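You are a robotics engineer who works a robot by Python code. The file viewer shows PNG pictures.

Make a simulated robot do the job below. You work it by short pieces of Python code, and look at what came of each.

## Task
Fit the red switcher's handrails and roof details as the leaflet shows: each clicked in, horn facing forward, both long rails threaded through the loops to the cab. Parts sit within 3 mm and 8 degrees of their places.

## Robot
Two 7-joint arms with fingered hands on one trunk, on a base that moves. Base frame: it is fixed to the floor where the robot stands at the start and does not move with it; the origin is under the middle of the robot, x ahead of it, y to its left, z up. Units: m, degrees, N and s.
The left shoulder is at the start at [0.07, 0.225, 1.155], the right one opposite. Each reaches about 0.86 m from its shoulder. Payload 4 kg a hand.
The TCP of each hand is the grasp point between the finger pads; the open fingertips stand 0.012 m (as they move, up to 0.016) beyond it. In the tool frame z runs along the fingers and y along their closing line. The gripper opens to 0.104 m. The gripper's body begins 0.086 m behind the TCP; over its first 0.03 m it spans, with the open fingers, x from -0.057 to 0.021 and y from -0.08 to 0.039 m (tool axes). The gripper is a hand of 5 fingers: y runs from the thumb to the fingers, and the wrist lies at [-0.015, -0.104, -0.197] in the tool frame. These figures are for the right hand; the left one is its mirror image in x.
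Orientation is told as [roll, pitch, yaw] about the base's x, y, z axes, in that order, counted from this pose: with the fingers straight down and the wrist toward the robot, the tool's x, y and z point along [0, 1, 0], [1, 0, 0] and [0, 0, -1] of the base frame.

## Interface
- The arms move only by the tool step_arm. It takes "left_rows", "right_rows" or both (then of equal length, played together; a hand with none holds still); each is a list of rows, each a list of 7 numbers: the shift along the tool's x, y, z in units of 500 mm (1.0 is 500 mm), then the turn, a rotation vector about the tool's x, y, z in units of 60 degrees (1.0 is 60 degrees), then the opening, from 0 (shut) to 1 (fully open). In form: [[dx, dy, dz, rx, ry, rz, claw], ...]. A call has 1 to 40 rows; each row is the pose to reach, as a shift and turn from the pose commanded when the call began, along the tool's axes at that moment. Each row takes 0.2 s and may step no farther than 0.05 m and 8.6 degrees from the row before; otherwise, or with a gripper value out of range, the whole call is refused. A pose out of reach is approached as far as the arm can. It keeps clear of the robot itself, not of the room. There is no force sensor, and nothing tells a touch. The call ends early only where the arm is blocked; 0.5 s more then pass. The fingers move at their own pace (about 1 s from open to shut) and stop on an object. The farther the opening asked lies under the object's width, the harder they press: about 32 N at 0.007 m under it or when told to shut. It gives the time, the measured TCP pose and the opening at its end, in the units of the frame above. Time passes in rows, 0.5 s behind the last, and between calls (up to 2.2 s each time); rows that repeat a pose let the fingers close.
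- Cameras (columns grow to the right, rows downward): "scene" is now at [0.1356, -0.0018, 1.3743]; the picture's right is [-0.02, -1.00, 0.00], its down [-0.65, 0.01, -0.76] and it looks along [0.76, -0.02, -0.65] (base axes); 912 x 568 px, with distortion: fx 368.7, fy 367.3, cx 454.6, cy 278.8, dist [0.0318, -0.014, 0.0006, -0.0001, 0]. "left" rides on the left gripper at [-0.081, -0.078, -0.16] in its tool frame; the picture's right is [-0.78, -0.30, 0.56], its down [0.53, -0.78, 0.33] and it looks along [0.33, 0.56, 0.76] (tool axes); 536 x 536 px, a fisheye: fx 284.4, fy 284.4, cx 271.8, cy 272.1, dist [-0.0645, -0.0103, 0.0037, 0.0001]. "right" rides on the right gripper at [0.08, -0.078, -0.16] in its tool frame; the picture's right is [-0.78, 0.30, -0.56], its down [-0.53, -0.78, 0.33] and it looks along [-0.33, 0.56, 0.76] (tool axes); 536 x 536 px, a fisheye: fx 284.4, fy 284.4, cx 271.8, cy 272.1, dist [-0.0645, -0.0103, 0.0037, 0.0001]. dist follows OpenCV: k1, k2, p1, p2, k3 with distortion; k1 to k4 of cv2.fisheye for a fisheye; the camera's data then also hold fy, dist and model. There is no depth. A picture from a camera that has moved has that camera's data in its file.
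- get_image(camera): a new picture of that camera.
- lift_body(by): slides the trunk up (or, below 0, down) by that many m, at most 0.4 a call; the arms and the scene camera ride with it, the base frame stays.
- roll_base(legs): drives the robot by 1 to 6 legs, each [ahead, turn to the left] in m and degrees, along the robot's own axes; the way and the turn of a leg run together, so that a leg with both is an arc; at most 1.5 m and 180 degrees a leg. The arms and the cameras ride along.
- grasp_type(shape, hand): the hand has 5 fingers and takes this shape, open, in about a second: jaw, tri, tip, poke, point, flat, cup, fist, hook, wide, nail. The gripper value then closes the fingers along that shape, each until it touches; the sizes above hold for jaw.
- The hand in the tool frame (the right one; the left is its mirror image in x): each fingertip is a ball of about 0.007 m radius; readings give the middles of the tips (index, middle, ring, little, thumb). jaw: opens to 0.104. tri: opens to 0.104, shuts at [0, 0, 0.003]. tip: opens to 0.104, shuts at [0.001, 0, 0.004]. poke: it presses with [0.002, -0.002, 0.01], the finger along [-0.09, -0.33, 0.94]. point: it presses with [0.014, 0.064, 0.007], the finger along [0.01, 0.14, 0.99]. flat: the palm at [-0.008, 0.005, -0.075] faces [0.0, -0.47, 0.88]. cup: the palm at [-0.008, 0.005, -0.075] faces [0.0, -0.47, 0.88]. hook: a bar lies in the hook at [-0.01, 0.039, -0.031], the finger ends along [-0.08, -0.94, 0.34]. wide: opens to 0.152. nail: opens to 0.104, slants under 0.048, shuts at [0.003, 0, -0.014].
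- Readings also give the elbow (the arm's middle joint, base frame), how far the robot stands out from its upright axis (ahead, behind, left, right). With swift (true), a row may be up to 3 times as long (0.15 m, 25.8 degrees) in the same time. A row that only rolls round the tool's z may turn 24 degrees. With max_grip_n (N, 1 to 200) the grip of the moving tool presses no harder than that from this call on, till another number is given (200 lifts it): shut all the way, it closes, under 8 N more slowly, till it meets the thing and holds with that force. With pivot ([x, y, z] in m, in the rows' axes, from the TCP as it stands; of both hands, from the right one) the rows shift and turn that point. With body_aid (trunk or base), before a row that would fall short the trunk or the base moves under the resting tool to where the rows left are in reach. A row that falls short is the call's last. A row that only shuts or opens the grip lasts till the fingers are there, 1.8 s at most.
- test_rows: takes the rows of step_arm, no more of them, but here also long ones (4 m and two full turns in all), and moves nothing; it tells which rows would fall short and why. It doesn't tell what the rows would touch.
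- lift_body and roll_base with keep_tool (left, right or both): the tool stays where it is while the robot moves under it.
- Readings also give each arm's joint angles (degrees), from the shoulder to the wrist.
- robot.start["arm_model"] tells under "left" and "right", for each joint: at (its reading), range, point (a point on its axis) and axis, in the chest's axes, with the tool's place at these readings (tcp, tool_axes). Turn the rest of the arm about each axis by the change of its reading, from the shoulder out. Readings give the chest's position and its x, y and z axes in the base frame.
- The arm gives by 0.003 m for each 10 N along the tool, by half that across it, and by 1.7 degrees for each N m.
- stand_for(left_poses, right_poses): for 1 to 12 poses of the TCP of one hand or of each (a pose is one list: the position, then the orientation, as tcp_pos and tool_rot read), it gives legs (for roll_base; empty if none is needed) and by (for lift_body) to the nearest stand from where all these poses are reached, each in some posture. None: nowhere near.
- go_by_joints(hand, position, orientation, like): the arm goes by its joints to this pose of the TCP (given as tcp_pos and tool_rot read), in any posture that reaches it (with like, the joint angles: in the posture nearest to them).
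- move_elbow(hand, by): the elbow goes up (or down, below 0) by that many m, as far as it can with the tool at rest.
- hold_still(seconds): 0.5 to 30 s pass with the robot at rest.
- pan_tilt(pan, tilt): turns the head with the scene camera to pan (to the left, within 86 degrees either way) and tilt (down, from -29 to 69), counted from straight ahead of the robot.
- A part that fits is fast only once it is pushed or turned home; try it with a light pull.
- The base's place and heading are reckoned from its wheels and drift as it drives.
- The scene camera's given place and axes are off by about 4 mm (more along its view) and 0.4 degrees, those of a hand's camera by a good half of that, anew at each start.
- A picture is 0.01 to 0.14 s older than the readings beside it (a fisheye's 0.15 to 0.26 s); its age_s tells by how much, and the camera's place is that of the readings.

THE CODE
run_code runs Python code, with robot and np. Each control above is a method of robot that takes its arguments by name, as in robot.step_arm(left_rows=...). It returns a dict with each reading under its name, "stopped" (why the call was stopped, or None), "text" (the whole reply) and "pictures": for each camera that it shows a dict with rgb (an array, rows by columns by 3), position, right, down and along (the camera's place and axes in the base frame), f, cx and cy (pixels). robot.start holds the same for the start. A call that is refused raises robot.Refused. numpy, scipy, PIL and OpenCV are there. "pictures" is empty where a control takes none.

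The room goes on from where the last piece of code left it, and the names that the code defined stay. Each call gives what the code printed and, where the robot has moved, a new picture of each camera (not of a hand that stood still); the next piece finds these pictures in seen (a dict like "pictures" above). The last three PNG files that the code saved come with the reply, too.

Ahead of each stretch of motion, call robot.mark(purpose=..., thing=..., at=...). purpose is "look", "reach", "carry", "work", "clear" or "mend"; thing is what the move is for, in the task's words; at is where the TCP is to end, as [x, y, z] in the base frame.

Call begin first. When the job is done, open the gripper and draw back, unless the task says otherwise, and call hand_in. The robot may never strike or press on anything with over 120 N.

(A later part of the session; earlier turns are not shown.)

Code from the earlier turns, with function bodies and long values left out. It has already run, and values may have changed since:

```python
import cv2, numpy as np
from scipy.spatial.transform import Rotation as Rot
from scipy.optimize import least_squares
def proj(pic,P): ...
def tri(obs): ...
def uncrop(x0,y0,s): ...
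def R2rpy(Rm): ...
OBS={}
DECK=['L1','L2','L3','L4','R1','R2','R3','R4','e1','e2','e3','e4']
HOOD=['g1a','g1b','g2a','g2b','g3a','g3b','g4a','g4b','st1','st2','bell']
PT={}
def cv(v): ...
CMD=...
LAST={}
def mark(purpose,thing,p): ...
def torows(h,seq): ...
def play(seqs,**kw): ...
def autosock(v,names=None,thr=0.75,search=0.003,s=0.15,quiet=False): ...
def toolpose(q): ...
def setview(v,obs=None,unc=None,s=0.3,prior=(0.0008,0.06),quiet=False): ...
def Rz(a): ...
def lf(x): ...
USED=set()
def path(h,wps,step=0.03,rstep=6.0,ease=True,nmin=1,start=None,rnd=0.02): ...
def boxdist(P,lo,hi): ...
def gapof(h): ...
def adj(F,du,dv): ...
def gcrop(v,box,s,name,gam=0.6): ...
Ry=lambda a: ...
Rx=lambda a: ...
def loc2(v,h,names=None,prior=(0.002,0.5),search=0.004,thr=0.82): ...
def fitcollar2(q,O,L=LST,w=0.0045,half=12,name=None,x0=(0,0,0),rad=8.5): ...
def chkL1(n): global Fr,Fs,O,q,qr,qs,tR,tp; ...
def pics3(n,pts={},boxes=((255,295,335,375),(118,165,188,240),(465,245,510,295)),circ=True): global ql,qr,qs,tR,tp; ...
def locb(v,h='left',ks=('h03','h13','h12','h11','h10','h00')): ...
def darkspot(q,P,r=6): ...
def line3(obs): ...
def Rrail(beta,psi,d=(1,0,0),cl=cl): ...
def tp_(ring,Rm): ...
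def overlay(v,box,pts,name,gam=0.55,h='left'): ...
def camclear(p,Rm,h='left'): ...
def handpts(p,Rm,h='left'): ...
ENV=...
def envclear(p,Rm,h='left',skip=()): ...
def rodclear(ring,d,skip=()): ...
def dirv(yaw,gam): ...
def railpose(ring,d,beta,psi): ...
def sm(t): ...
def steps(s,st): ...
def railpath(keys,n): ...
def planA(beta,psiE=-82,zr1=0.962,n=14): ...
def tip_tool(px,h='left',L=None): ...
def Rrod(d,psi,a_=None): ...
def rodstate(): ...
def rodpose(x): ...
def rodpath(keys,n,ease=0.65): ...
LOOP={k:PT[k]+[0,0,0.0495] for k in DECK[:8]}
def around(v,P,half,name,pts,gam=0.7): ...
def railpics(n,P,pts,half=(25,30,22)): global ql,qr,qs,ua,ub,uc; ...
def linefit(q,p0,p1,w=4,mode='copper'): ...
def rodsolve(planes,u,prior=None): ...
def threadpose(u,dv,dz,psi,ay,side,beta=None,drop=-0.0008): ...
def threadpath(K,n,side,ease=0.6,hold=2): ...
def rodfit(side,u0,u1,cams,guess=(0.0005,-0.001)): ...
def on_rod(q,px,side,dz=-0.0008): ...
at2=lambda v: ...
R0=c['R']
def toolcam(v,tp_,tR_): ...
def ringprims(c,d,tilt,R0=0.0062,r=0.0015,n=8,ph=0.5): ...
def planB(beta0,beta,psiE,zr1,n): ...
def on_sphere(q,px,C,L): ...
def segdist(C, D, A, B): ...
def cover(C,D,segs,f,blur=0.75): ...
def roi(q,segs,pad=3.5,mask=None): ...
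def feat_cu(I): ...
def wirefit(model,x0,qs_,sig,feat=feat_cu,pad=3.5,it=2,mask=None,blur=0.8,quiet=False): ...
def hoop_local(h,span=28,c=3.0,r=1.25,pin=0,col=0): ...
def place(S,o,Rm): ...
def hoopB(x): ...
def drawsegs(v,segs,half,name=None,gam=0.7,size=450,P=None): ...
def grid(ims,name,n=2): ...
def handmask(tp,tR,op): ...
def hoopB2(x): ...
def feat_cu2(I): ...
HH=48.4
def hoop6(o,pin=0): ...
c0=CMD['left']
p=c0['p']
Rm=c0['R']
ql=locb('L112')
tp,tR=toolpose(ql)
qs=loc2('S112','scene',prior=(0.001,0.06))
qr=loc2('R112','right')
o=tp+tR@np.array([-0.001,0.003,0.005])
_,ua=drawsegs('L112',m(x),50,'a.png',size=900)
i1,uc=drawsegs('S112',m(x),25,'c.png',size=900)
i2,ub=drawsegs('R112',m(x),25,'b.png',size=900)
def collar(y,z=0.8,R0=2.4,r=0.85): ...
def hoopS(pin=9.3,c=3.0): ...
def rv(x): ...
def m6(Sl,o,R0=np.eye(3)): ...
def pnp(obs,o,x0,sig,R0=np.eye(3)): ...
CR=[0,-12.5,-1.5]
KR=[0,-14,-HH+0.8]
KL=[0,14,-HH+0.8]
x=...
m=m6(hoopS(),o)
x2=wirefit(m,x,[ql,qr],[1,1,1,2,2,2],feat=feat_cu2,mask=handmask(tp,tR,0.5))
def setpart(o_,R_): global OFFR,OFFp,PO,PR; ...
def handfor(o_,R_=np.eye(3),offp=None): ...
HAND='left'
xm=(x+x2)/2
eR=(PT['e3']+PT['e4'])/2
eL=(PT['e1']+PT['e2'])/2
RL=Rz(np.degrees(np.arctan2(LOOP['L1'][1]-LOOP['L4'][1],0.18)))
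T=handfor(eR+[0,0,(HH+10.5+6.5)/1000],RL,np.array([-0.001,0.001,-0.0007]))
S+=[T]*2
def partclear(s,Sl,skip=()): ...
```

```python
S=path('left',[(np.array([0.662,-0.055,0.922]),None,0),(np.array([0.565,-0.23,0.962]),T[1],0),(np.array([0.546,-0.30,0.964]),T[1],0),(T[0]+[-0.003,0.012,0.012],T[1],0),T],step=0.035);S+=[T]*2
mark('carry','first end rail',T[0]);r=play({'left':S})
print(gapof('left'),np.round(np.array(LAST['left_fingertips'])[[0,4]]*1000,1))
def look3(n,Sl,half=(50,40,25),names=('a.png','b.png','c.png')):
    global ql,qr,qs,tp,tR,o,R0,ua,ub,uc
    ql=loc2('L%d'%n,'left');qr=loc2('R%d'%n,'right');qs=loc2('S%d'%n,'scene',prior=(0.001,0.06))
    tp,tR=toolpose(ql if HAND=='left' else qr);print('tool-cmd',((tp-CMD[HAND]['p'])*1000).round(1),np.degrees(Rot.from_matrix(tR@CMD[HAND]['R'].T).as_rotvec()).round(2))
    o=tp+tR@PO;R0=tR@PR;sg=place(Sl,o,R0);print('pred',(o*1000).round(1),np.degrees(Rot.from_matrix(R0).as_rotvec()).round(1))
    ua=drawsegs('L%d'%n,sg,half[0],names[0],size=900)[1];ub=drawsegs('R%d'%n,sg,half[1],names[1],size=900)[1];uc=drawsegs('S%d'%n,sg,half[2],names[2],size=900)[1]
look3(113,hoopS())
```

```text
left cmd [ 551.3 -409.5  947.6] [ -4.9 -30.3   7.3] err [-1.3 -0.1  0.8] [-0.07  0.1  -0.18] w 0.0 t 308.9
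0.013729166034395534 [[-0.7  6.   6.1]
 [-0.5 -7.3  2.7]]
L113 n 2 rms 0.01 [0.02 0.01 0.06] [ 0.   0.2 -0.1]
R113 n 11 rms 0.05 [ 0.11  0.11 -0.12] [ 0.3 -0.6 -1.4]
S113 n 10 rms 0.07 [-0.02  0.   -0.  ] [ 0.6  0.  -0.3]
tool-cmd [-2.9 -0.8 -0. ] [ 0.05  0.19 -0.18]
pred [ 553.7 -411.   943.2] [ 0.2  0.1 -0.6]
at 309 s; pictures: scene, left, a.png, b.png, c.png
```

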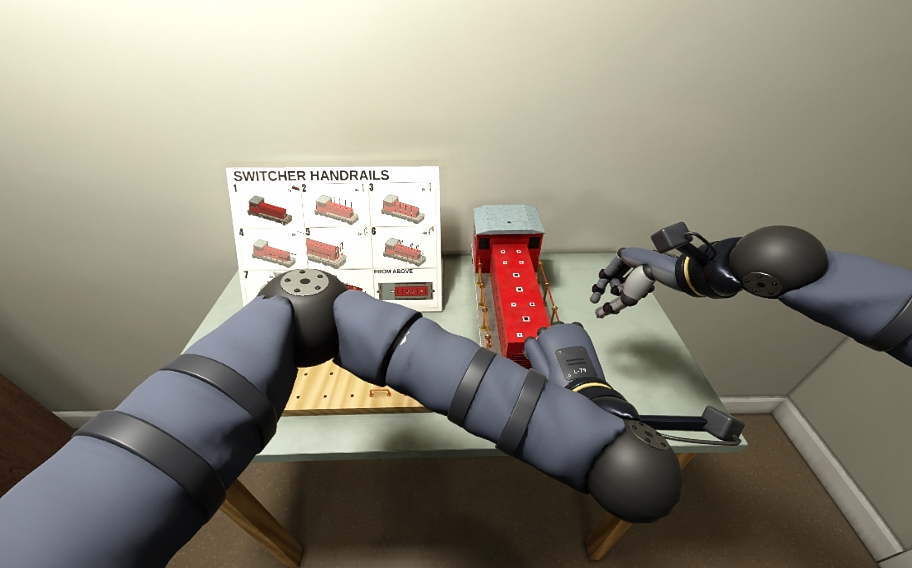

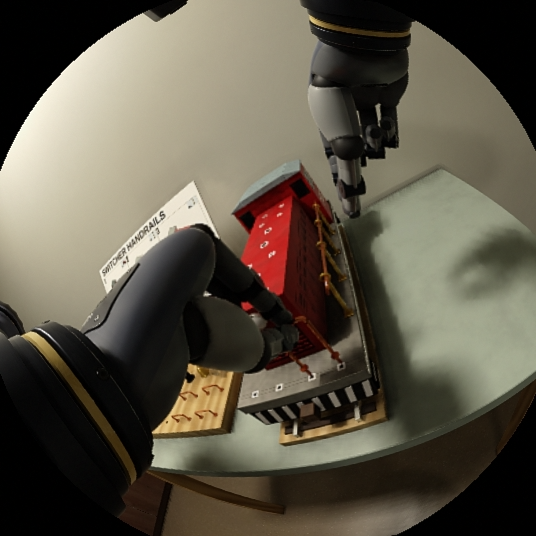

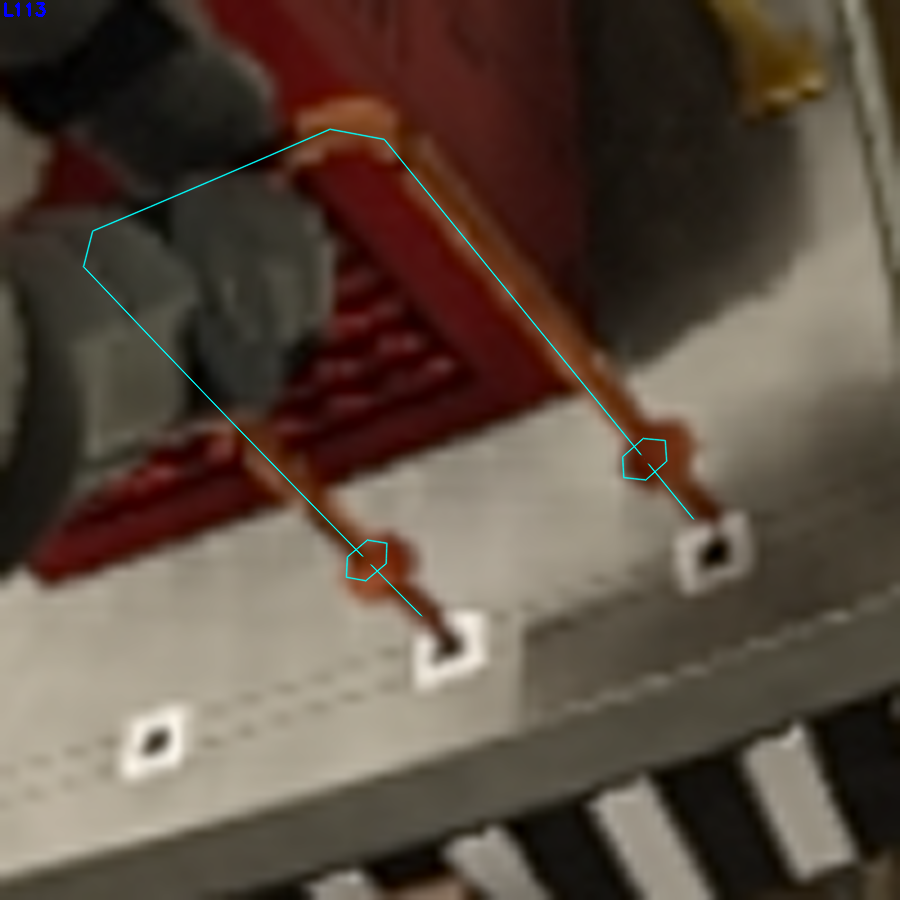

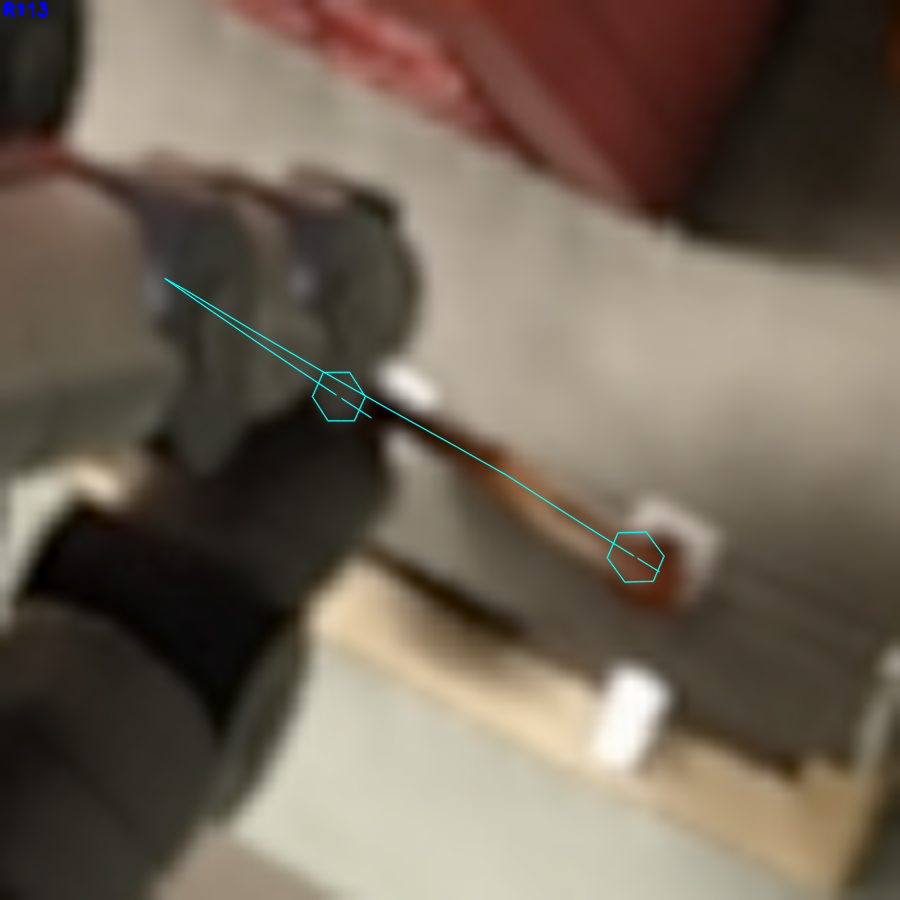

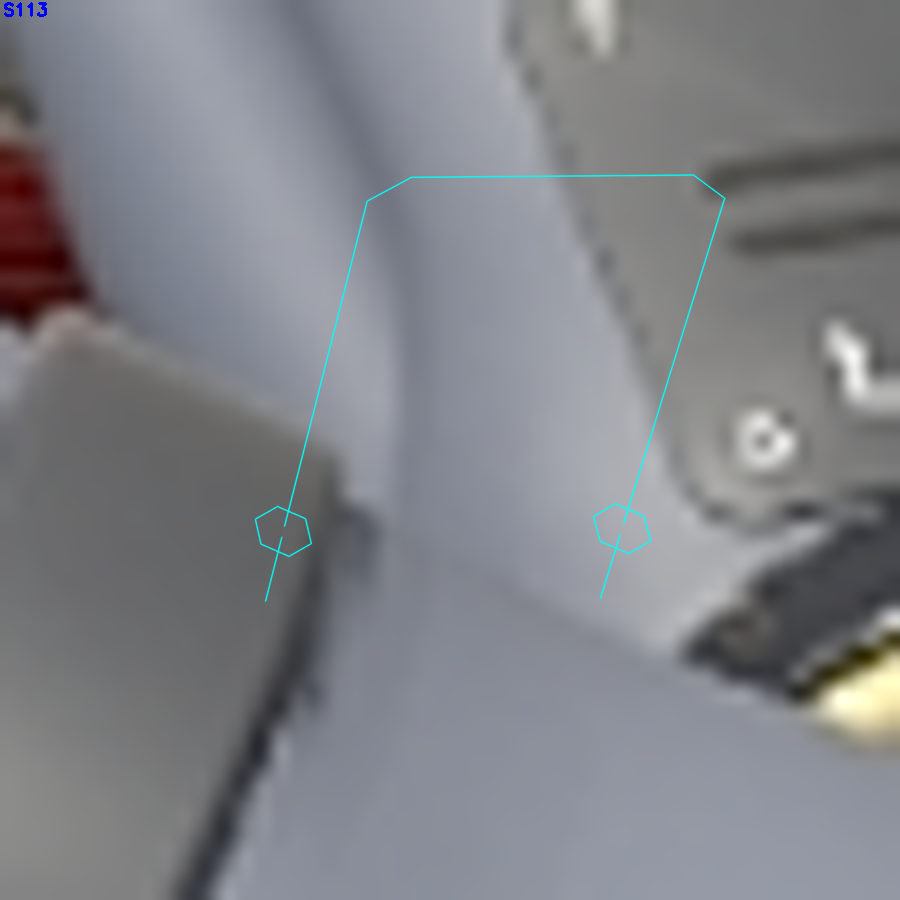

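```python
print([k for (v,k) in OBS if v=='L113'],[k for (v,k) in OBS if v=='R113'])
autosock('L113',HOOD+DECK[8:],thr=0.7,search=0.003)
OBS[('L113','e3')]=(ua(450,650),0.3);OBS[('L113','e4')]=(ua(714,552),0.2)
setview('L113',prior=(0.002,0.3));ql=cv('L113');tp,tR=toolpose(ql);print((tp-CMD['left']['p'])*1000)
o=tp+tR@PO;R0=tR@PR
x=pnp([(ql,CR,ua(360,120),0.5),(ql,KR,ua(657,455),0.25),(ql,KL,ua(378,568),0.25),(qr,KR,ub(646,571),0.5),(qr,CR,ub(510,480),1.0)],o,np.zeros(6),np.array([1,1.5,1.5,2,2,2]),R0)
m=m6(hoopS(),o,R0)
def feat_g(I): return np.log((I[...,0]+6)/(I[...,2]+6))
grid([drawsegs('L113',m(x),50)[0],drawsegs('R113',m(x),30)[0]],'a.png')
o1=o+x[:3]/1000;R1=rv(x[3:6])@R0;print(o1*1000,np.degrees(Rot.from_matrix(R1).as_rotvec()))
for y,k in((14,'e3'),(-14,'e4')): print(k,(o1+R1@np.array([0,y,-HH-10.5])/1000-PT[k])*1000)
print('bar in tool',tR.T@(o1-tp)*1000)
around('R113',eR,40,'b.png',{k:PT[k] for k in('e3','e4')})
```

```text
['e1', 'e2'] ['g1a', 'g1b', 'g2a', 'g2b', 'g3a', 'g3b', 'g4a', 'g4b', 'st1', 'st2', 'bell']
L113 [g1a:0.69] [g1b:0.65] g2a:0.71(0.8,0.7) [g2b:0.68] [g3a:0.39] g3b:0.79(-0.2,0.2) [g4a:0.23] [g4b:0.23] [st1:0.67] [st2:0.69] [bell:0.28] e1:0.89(-0.0,0.0) e2:0.91(0.0,-0.0) [e3:0.61] e4:0.74(-0.1,-0.0)
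L113 n 6 rms 0.09 [-0.01  0.14  0.1 ] [-0.   0.4  0.5]
[-3.0033 -0.9039  0.2219]
pnp [-0.24 -0.98  0.51 -0.59  1.22  2.03] sd [0.57 0.37 0.42 0.41 0.59 0.74] res [ 0.8  0.4 -0.2 -0.  -0.  -0.3  0.1  0.5 -1.6 -1.3]
[ 553.354  -412.0924  943.9712] [-0.4416  1.4662  1.3423]
e3 [-4.1267 -3.4005  7.8237]
e4 [-3.4085 -3.3921  8.0311]
bar in tool [-1.7966  2.1909  5.9192]
at 309 s; pictures: a.png, b.png
```

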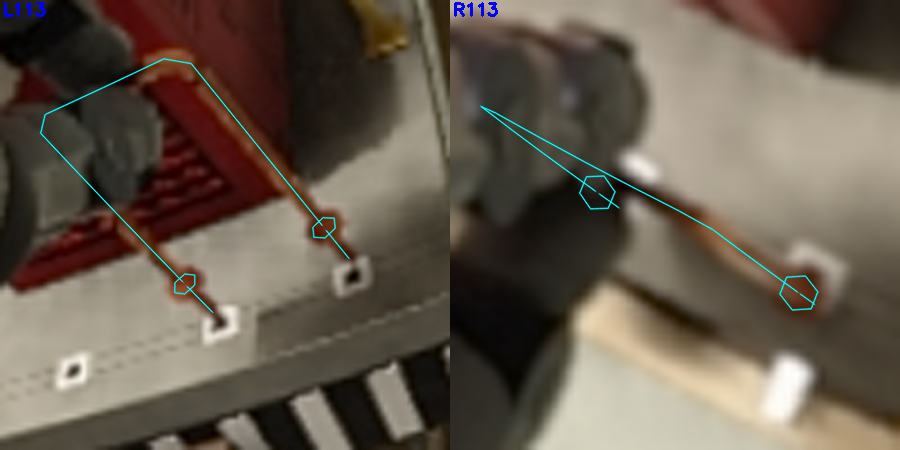

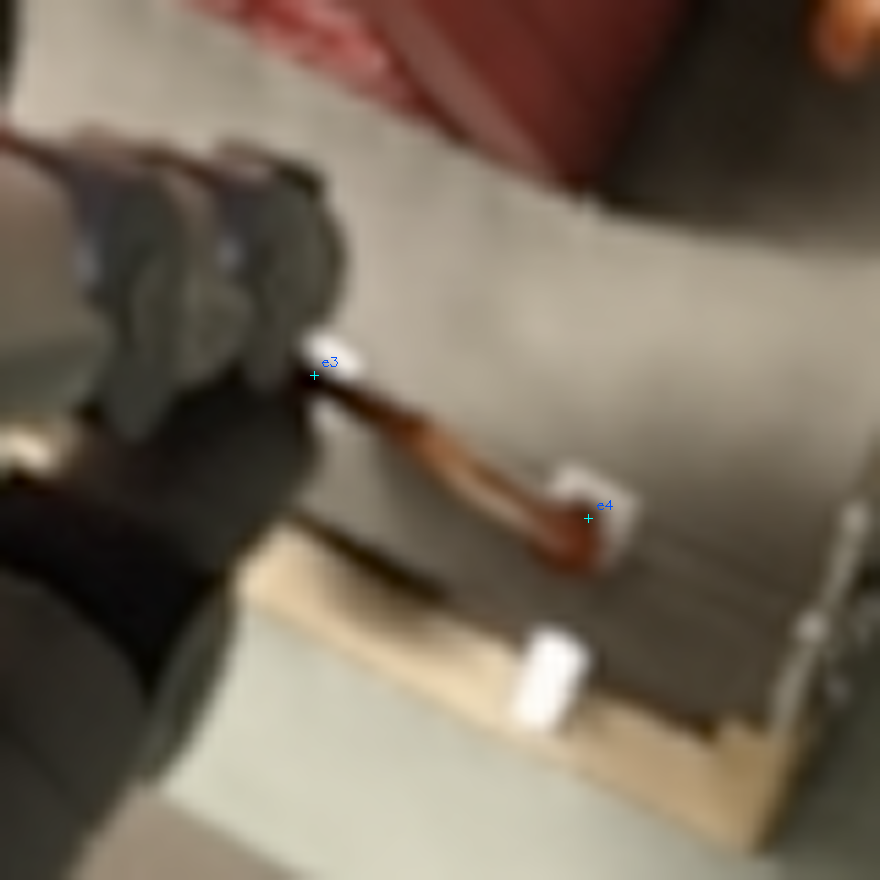

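```python
def feat_rb(I): return (I[...,0]-I[...,2])/(I[...,0]+I[...,2]+10)
def blob(q,uv,rad,feat=feat_rb,it=4):
    uv=np.array(uv,float);x0,y0=np.round(uv).astype(int)-12;F=feat(q['f32'][y0:y0+25,x0:x0+25].astype(float));Y,X=np.mgrid[y0:y0+25,x0:x0+25]
    for _ in range(it):
        d_=np.hypot(X-uv[0],Y-uv[1]);bg=np.median(F[(d_>rad+1)&(d_<rad+3)]);w=np.clip(F-bg,0,None)*np.clip(rad+0.5-d_,0,1);uv=np.array([(w*X).sum(),(w*Y).sum()])/w.sum()
    return uv
kr=blob(ql,ua(657,455),5);kl=blob(ql,ua(378,568),5);print(kr,ua(657,455),kl,ua(378,568))
q0=cv('L112');print(blob(q0,kr,5,feat_cu2),blob(q0,kl,5,feat_cu2))
ub2=around('R113',eR,40,'b.png',{})
x=pnp([(ql,CR,ua(360,120),0.5),(ql,KR,kr,0.2),(ql,KL,kl,0.2),(qr,KR,ub2(570,538),0.5),(qr,CR,ub2(428,443),0.6),(qr,[0,-5.5,0],ub2(338,386),0.7)],o,np.zeros(6),np.array([1.5,1.5,1.5,2,2,2]),R0)
o1=o+x[:3]/1000;R1=rv(x[3:6])@R0;print(o1*1000,np.degrees(Rot.from_matrix(R1).as_rotvec()))
for y,k in((14,'e3'),(-14,'e4')): print(k,(o1+R1@np.array([0,y,-HH-10.5])/1000-PT[k])*1000)
grid([drawsegs('L113',m(x),50)[0],drawsegs('R113',m(x),30)[0]],'a.png')
```

```text
[334.6586 355.0054] [334.5556 355.1111] [303.6118 367.5439] [303.5556 367.6667]
[333.6066 356.2486] [302.3422 366.7707]
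pnp [-0.32 -1.43  0.57 -0.22  1.11  2.22] sd [0.37 0.31 0.37 0.38 0.47 0.62] res [ 1.9  0.   0.1  0.  -0.  -0.3 -0.4  0.3 -1.1 -1.  -1.6  0.1]
[ 553.2685 -412.5443  944.0372] [-0.0671  1.3577  1.5325]
e3 [-4.1505 -3.4693  7.977 ]
e4 [-3.3417 -3.4593  8.0009]
at 309 s; pictures: b.png, a.png
```

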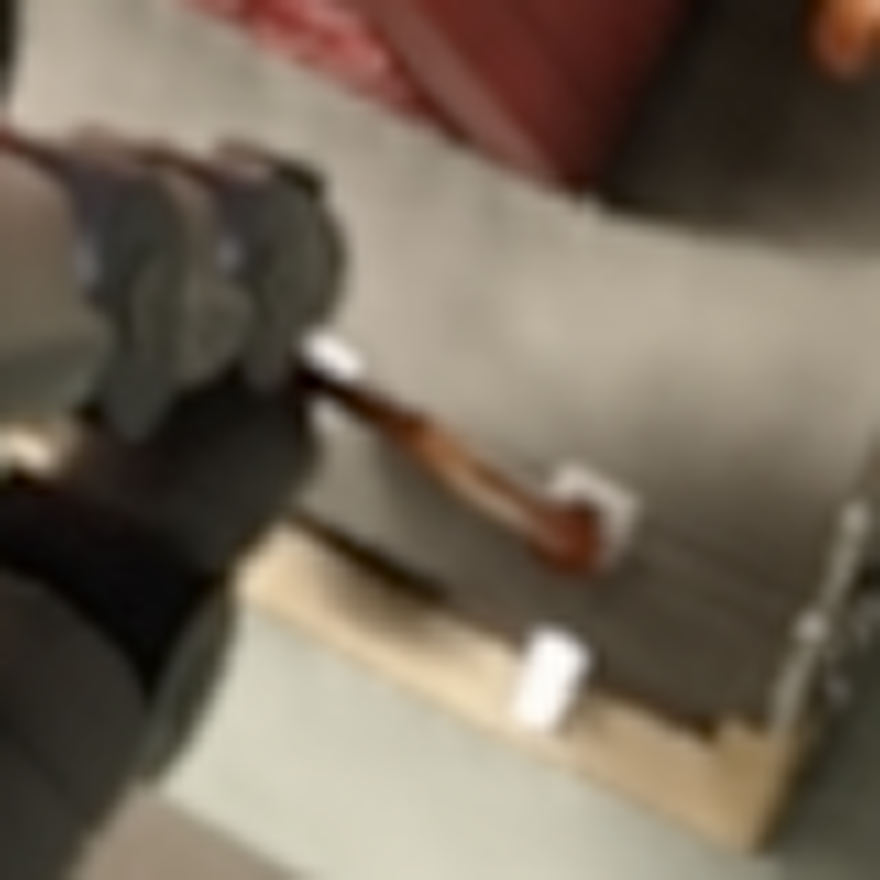

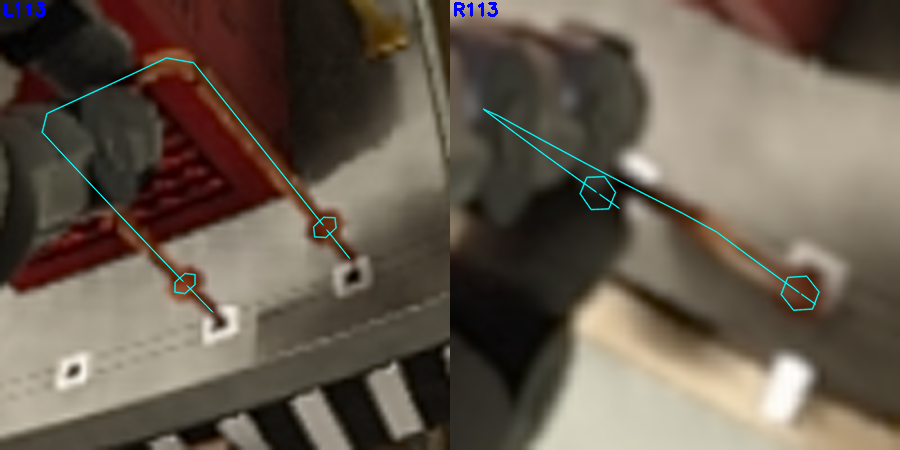

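```python
R1=rv([-0.1,0.9,1.1]);o1=(PT['e3']+PT['e4'])/2+np.array([-3.7,-3.45,8.0])/1000+R1@np.array([0,0,HH+10.5])/1000
setpart(o1,R1);T=handfor(eR+[0,0,(HH+10.5+3.0)/1000],RL);print((T[0]-CMD['left']['p'])*1000)
c0=CMD['left'];S=[(c0['p']+(T[0]-c0['p'])*[0.5,0.5,0.2],T[1],0),(c0['p']+(T[0]-c0['p'])*[1,1,0.6],T[1],0),T,T,T]
r=play({'left':S});print(gapof('left'))
ql=loc2('L114','left',names=['e1','e2','g1a','g2a','g2b','g3b','st1','st2'],thr=0.66,search=0.002);qr=loc2('R114','right');tp,tR=toolpose(ql);print((tp-CMD['left']['p'])*1000)
o=tp+tR@PO;R0=tR@PR;print(o*1000);sg=place(hoopS(),o,R0)
ua=around('L114',eR+[0,0,0.008],28,'a.png',{k:PT[k] for k in('e3','e4')});ub=around('R114',eR,30,'b.png',{k:PT[k] for k in('e3','e4')})
grid([drawsegs('L114',sg,50)[0],drawsegs('R114',sg,30)[0]],'c.png')
```

```text
[ 2.7627  3.4281 -5.0598]
left cmd [ 554.1 -406.1  942.6] [ -4.9 -31.2   6.1] err [-0.7  0.8 -0.3] [-0.05 -0.09  0.14] w 0.0 t 309.9
0.013729166034395534
L114 n 6 rms 0.06 [-0.16  0.11 -0.04] [-0.1 -0.2  0.8]
R114 n 11 rms 0.05 [ 0.05  0.15 -0.14] [ 0.7 -0.7 -0.8]
[-1.897  -0.2196 -0.5384]
[ 556.7525 -408.4622  938.3241]
at 310 s; pictures: scene, left, a.png, b.png, c.png
```

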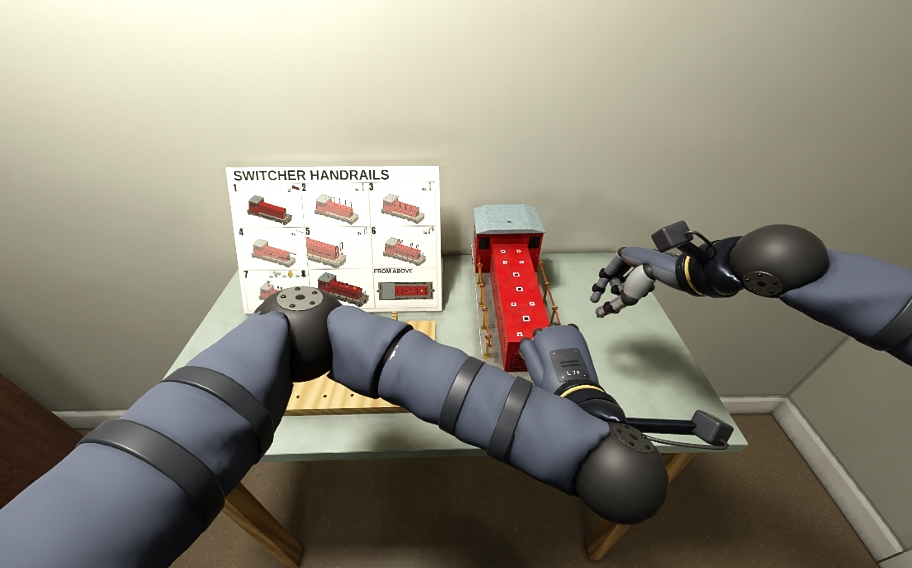

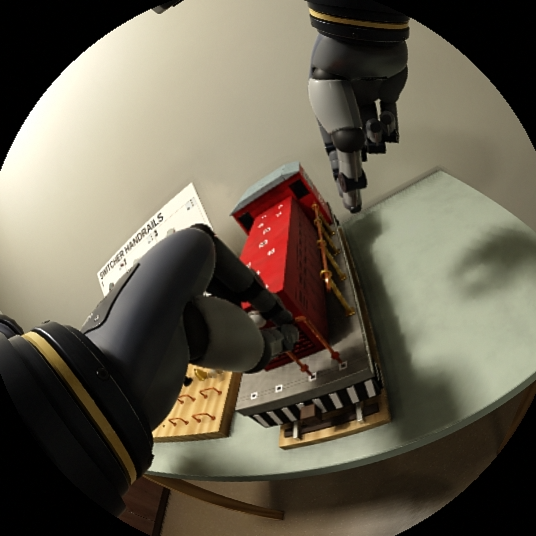

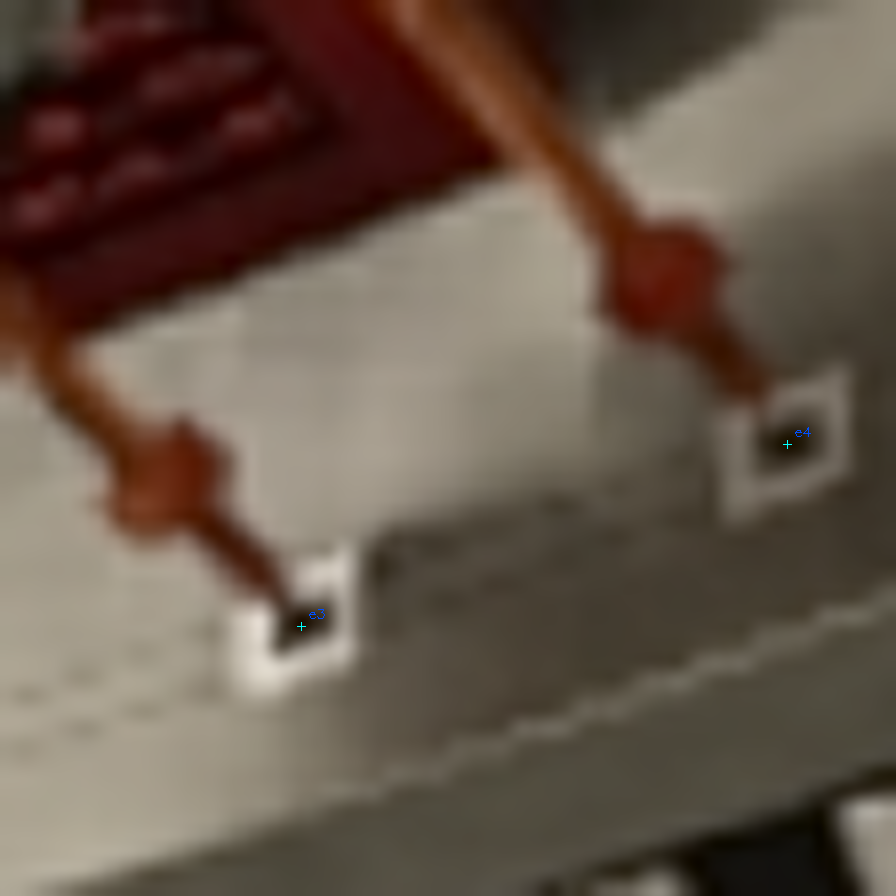

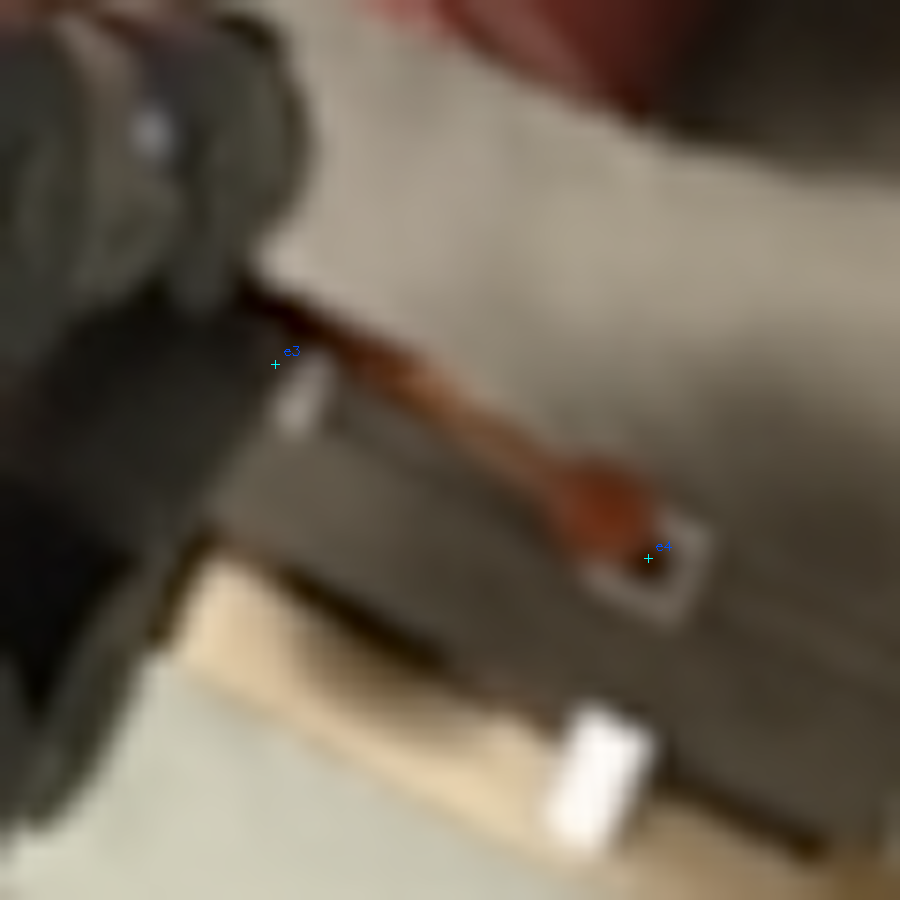

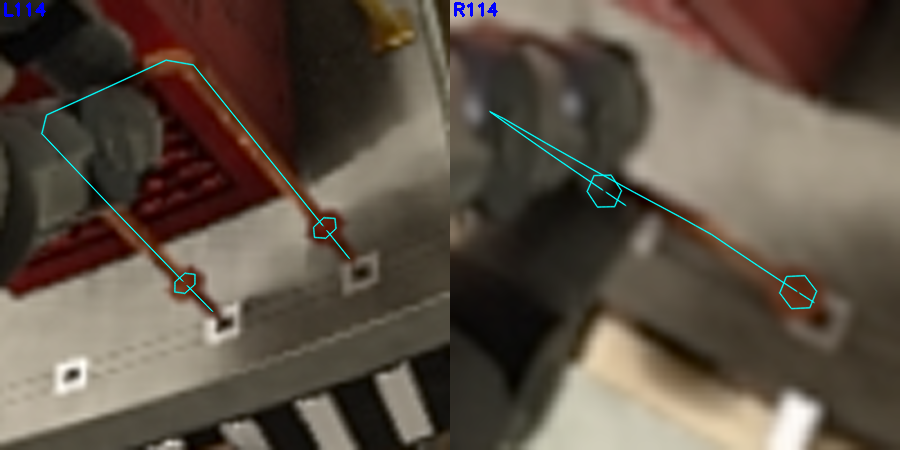

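```python
OBS[('L114','e3')]=(ua(299,622),0.3);OBS[('L114','e4')]=(ua(787,443),0.2);setview('L114',prior=(0.002,0.3));ql=cv('L114');tp,tR=toolpose(ql);o=tp+tR@PO;R0=tR@PR
kr=blob(ql,ua(660,281),5);kl=blob(ql,ua(168,484),5);print(kr,kl)
x=pnp([(ql,KR,kr,0.2),(ql,KL,kl,0.2),(qr,KR,ub(605,513),0.4),(qr,CR,ub(415,388),0.8),(qr,[0,-5.5,0],ub(275,315),0.8)],o,np.zeros(6),np.array([1,1,1,1,1,1.5]),R0)
o1=o+x[:3]/1000;R1=rv(x[3:6])@R0;print(o1*1000,np.degrees(Rot.from_matrix(R1).as_rotvec()))
for y,k in((14,'e3'),(-14,'e4')): print(k,(o1+R1@np.array([0,y,-HH-10.5])/1000-PT[k])*1000)
print(np.round(tri([(ql,kr),(qr,ub(605,513))])[0]-PT['e4'],4))
```

```text
L114 n 8 rms 0.08 [-0.14  0.08 -0.02] [-0.1 -0.3  0.6]
[334.9002 355.1556] [303.8062 367.583 ]
pnp [-0.28 -0.3   0.08  0.08 -0.02  0.24] sd [0.41 0.36 0.38 0.41 0.56 0.59] res [ 0.1  0.1 -0.2 -0.1  0.4  0.  -0.9 -0.5  0.4  0.1]
[ 556.4628 -408.7574  938.3274] [-0.0586 -0.2135  0.5118]
e3 [0.9077 0.3504 2.2485]
e4 [1.2174 0.3515 2.2776]
[0.0011 0.0004 0.0137]
at 310 s; pictures: none, as the robot has not moved
```

```python
setpart(o1,R1);c0=CMD['left'];p=c0['p']+[-0.001,-0.00035,0];Rm=c0['R'];zseat=p[2]-(o1[2]-(eR[2]+HH/1000));print('seat z cmd',zseat*1000)
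S=[(p+[0,0,-z/1000],Rm,0) for z in(0.2,1.0,2.5,4.5,7,7,7)]
mark('work','first end rail',np.r_[p[:2],zseat]);r=play({'left':S});print(gapof('left'),np.round(np.array(LAST['left_fingertips'])[[0,4]]*1000,1))
def lookE(n,Sl,hl=50,hr=30):
    global ql,qr,tp,tR,o,R0
    ql=loc2('L%d'%n,'left',names=[k for k in ['e1','e2','g1a','g2a','g2b','g3b','g3a','st1','st2'] if k not in USED],thr=0.66,search=0.002);qr=loc2('R%d'%n,'right');tp,tR=toolpose(ql);print('tool-cmd',((tp-CMD['left']['p'])*1000).round(1))
    o=tp+tR@PO;R0=tR@PR;print('part',(o*1000).round(1));sg=place(Sl,o,R0);drawsegs('L%d'%n,sg,hl,'a.png',size=900);drawsegs('R%d'%n,sg,hr,'b.png',size=600)
lookE(115,hoopS())
```

```text
seat z cmd 929.80595704222
left cmd [ 553.1 -406.4  935.6] [ -4.9 -31.2   6.1] err [-0.7 -1.2 -0.5] [-0.05 -0.09  0.14] w 0.0 t 311.5
0.013729166034395534 [[-0.7  6.   6.1]
 [-0.5 -7.3  2.7]]
L115 n 4 rms 0.03 [-0.28  0.01  0.07] [ 0.2 -0.4  0.7]
R115 n 11 rms 0.04 [ 0.08  0.09 -0.13] [ 0.9 -0.7 -0.2]
tool-cmd [-1.6 -1.1 -0.5]
part [ 555.8 -410.   931.4]
at 311 s; pictures: scene, left, a.png, b.png
```

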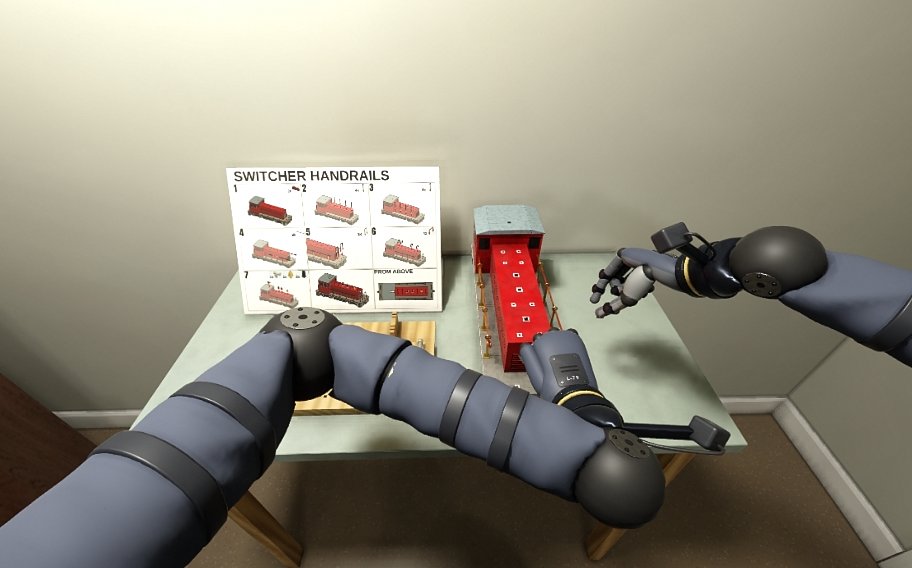

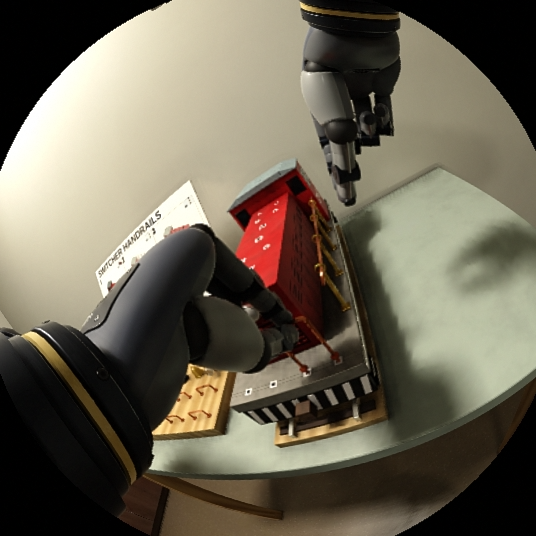

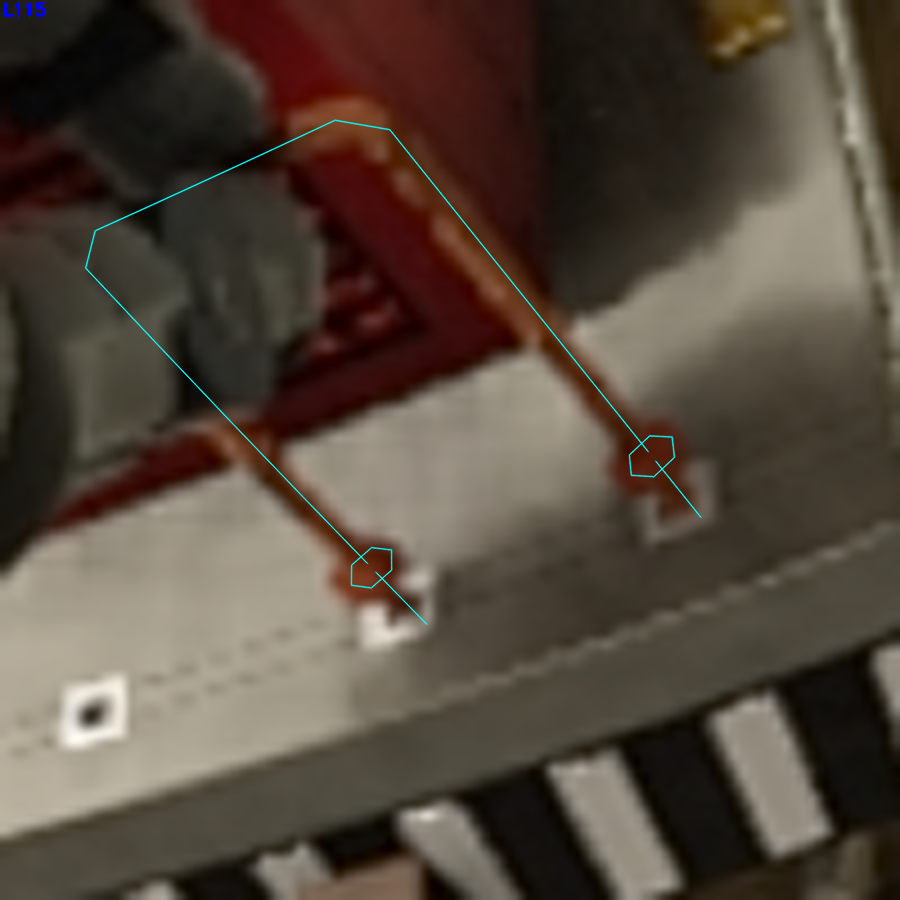

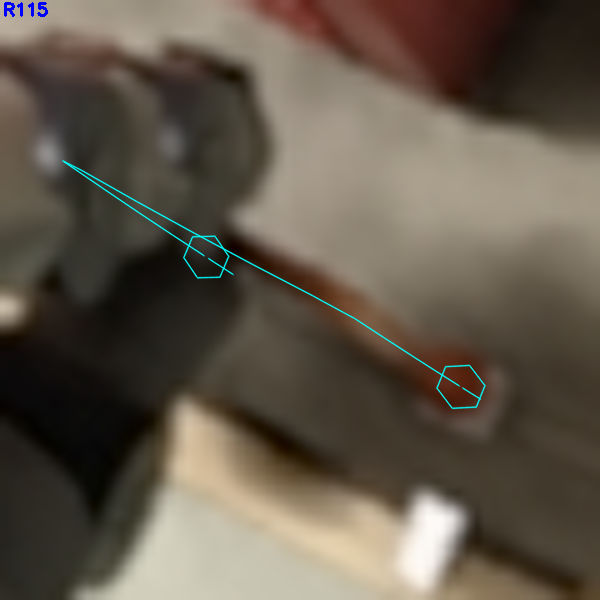

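```python
c0=CMD['left'];p=c0['p'].copy();p[1]+=0.0004;Rm=c0['R']
S=[(np.r_[p[:2],zseat+z/1000],Rm,0) for z in(3.5,1.5,0,-1.5,-3,-4,-4,-4)]
r=play({'left':S},max_grip_n=12);print(gapof('left'),np.round(np.array(LAST['left_fingertips'])[[0,4]]*1000,1))
lookE(116,hoopS())
```

```text
left cmd [ 553.1 -406.   925.8] [ -4.9 -31.2   6.1] err [-0.6  1.5  1. ] [-0.05 -0.09  0.14] w 0.0 t 313.4
0.013179150200221559 [[-4.7 -5.1  1.2]
 [ 5.1  3.6 -0.2]]
L116 n 5 rms 0.06 [-0.08  0.11  0.14] [-0.   0.5  0.9]
R116 n 12 rms 0.05 [ 0.02  0.16 -0.16] [ 0.6 -0.5 -1. ]
tool-cmd [-2.  -0.1 -0.4]
part [ 555.4 -408.6  921.8]
at 313 s; pictures: scene, left, a.png, b.png
```

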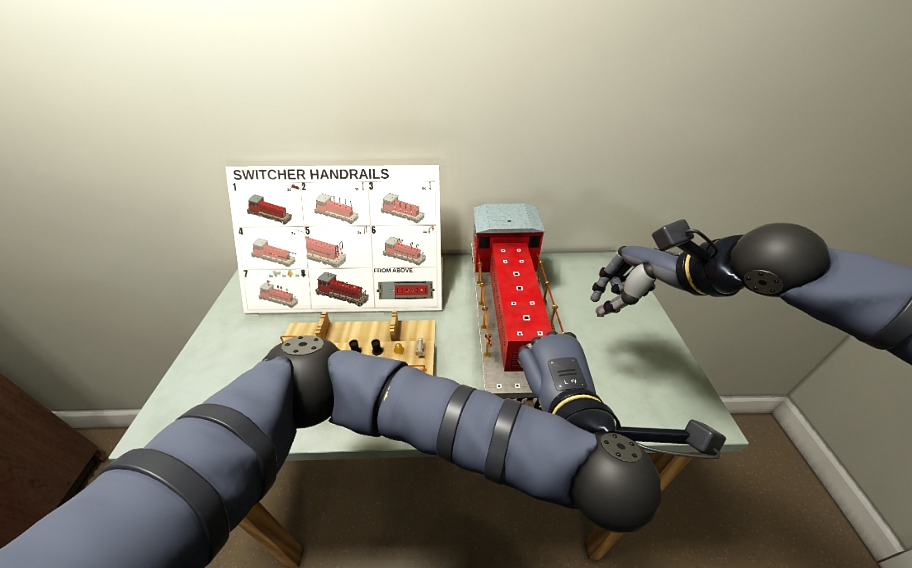

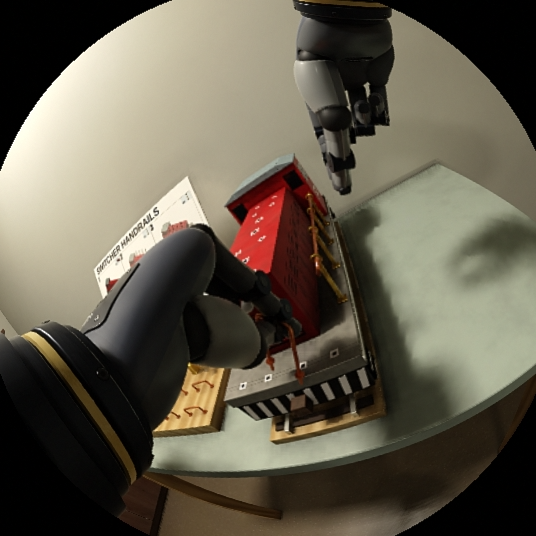

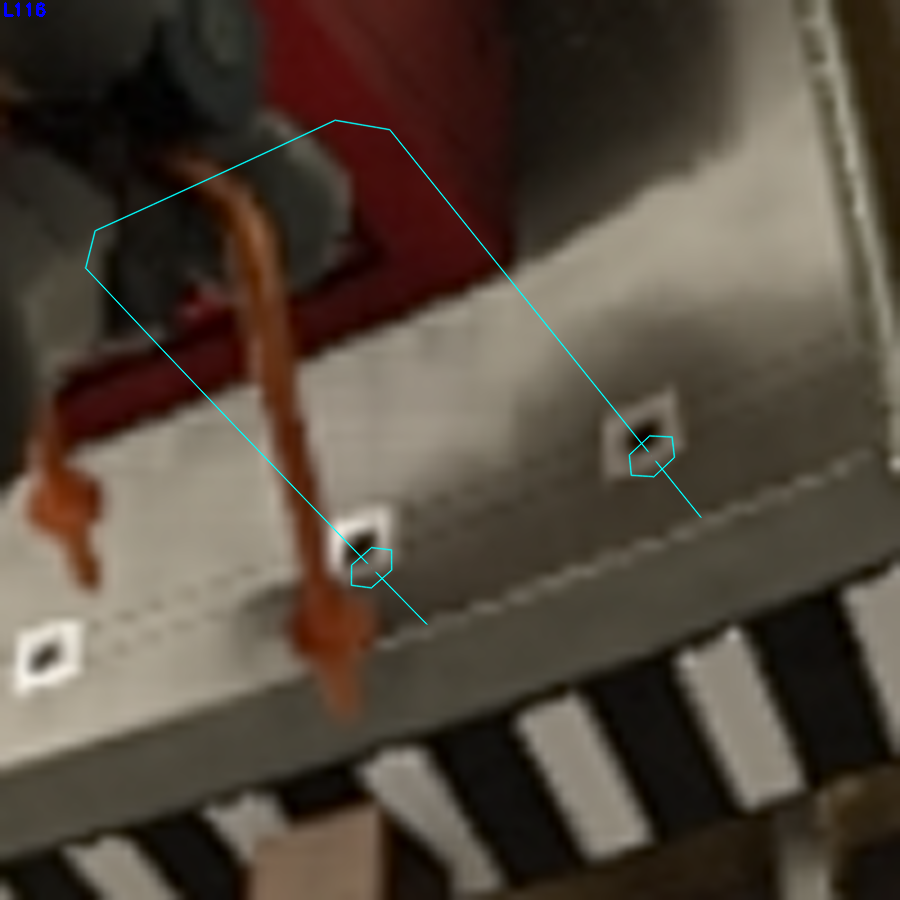

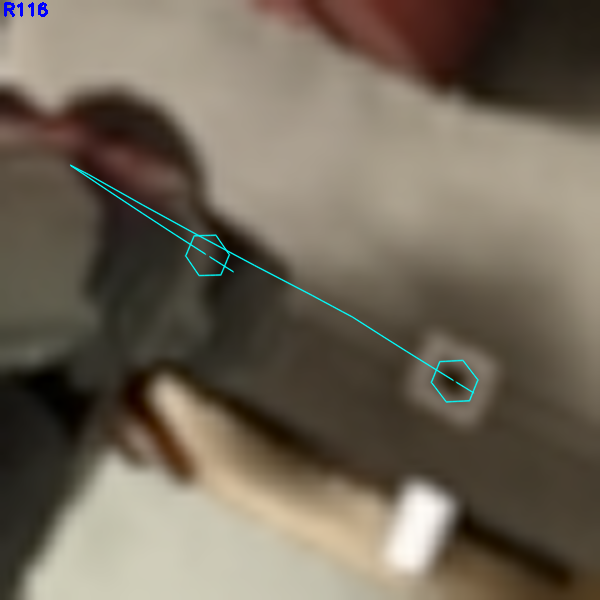

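```python
ql=cv('L116');qs=loc2('S116','scene',prior=(0.001,0.06))
gcrop('L116',(235,280,345,400),8,'a.png',0.5);ua=uncrop(235,280,8)
c=proj(qr,tp)[0].astype(int);gcrop('R116',(c[0]-55,c[1]-50,c[0]+55,c[1]+60),8,'b.png',0.5);ub=uncrop(c[0]-55,c[1]-50,8)
uc=around('S116',tp-[0,0,0.02],40,'c.png',{'tcp':tp})
print(tp*1000,R2rpy(tR));print([(tp+tR@np.array(t))*1000 for t in np.array(LAST['left_fingertips'])[[0,4]]])
```

```text
S116 n 12 rms 0.06 [-0.01  0.    0.  ] [ 0.2  0.1 -0.2]
[ 551.1323 -406.0934  925.3953] [ -5.1226 -31.0727   6.2927]
[array([ 547.7131, -411.2878,  922.0988]), array([ 553.7699, -400.6741,  927.034 ])]
at 313 s; pictures: a.png, b.png, c.png
```

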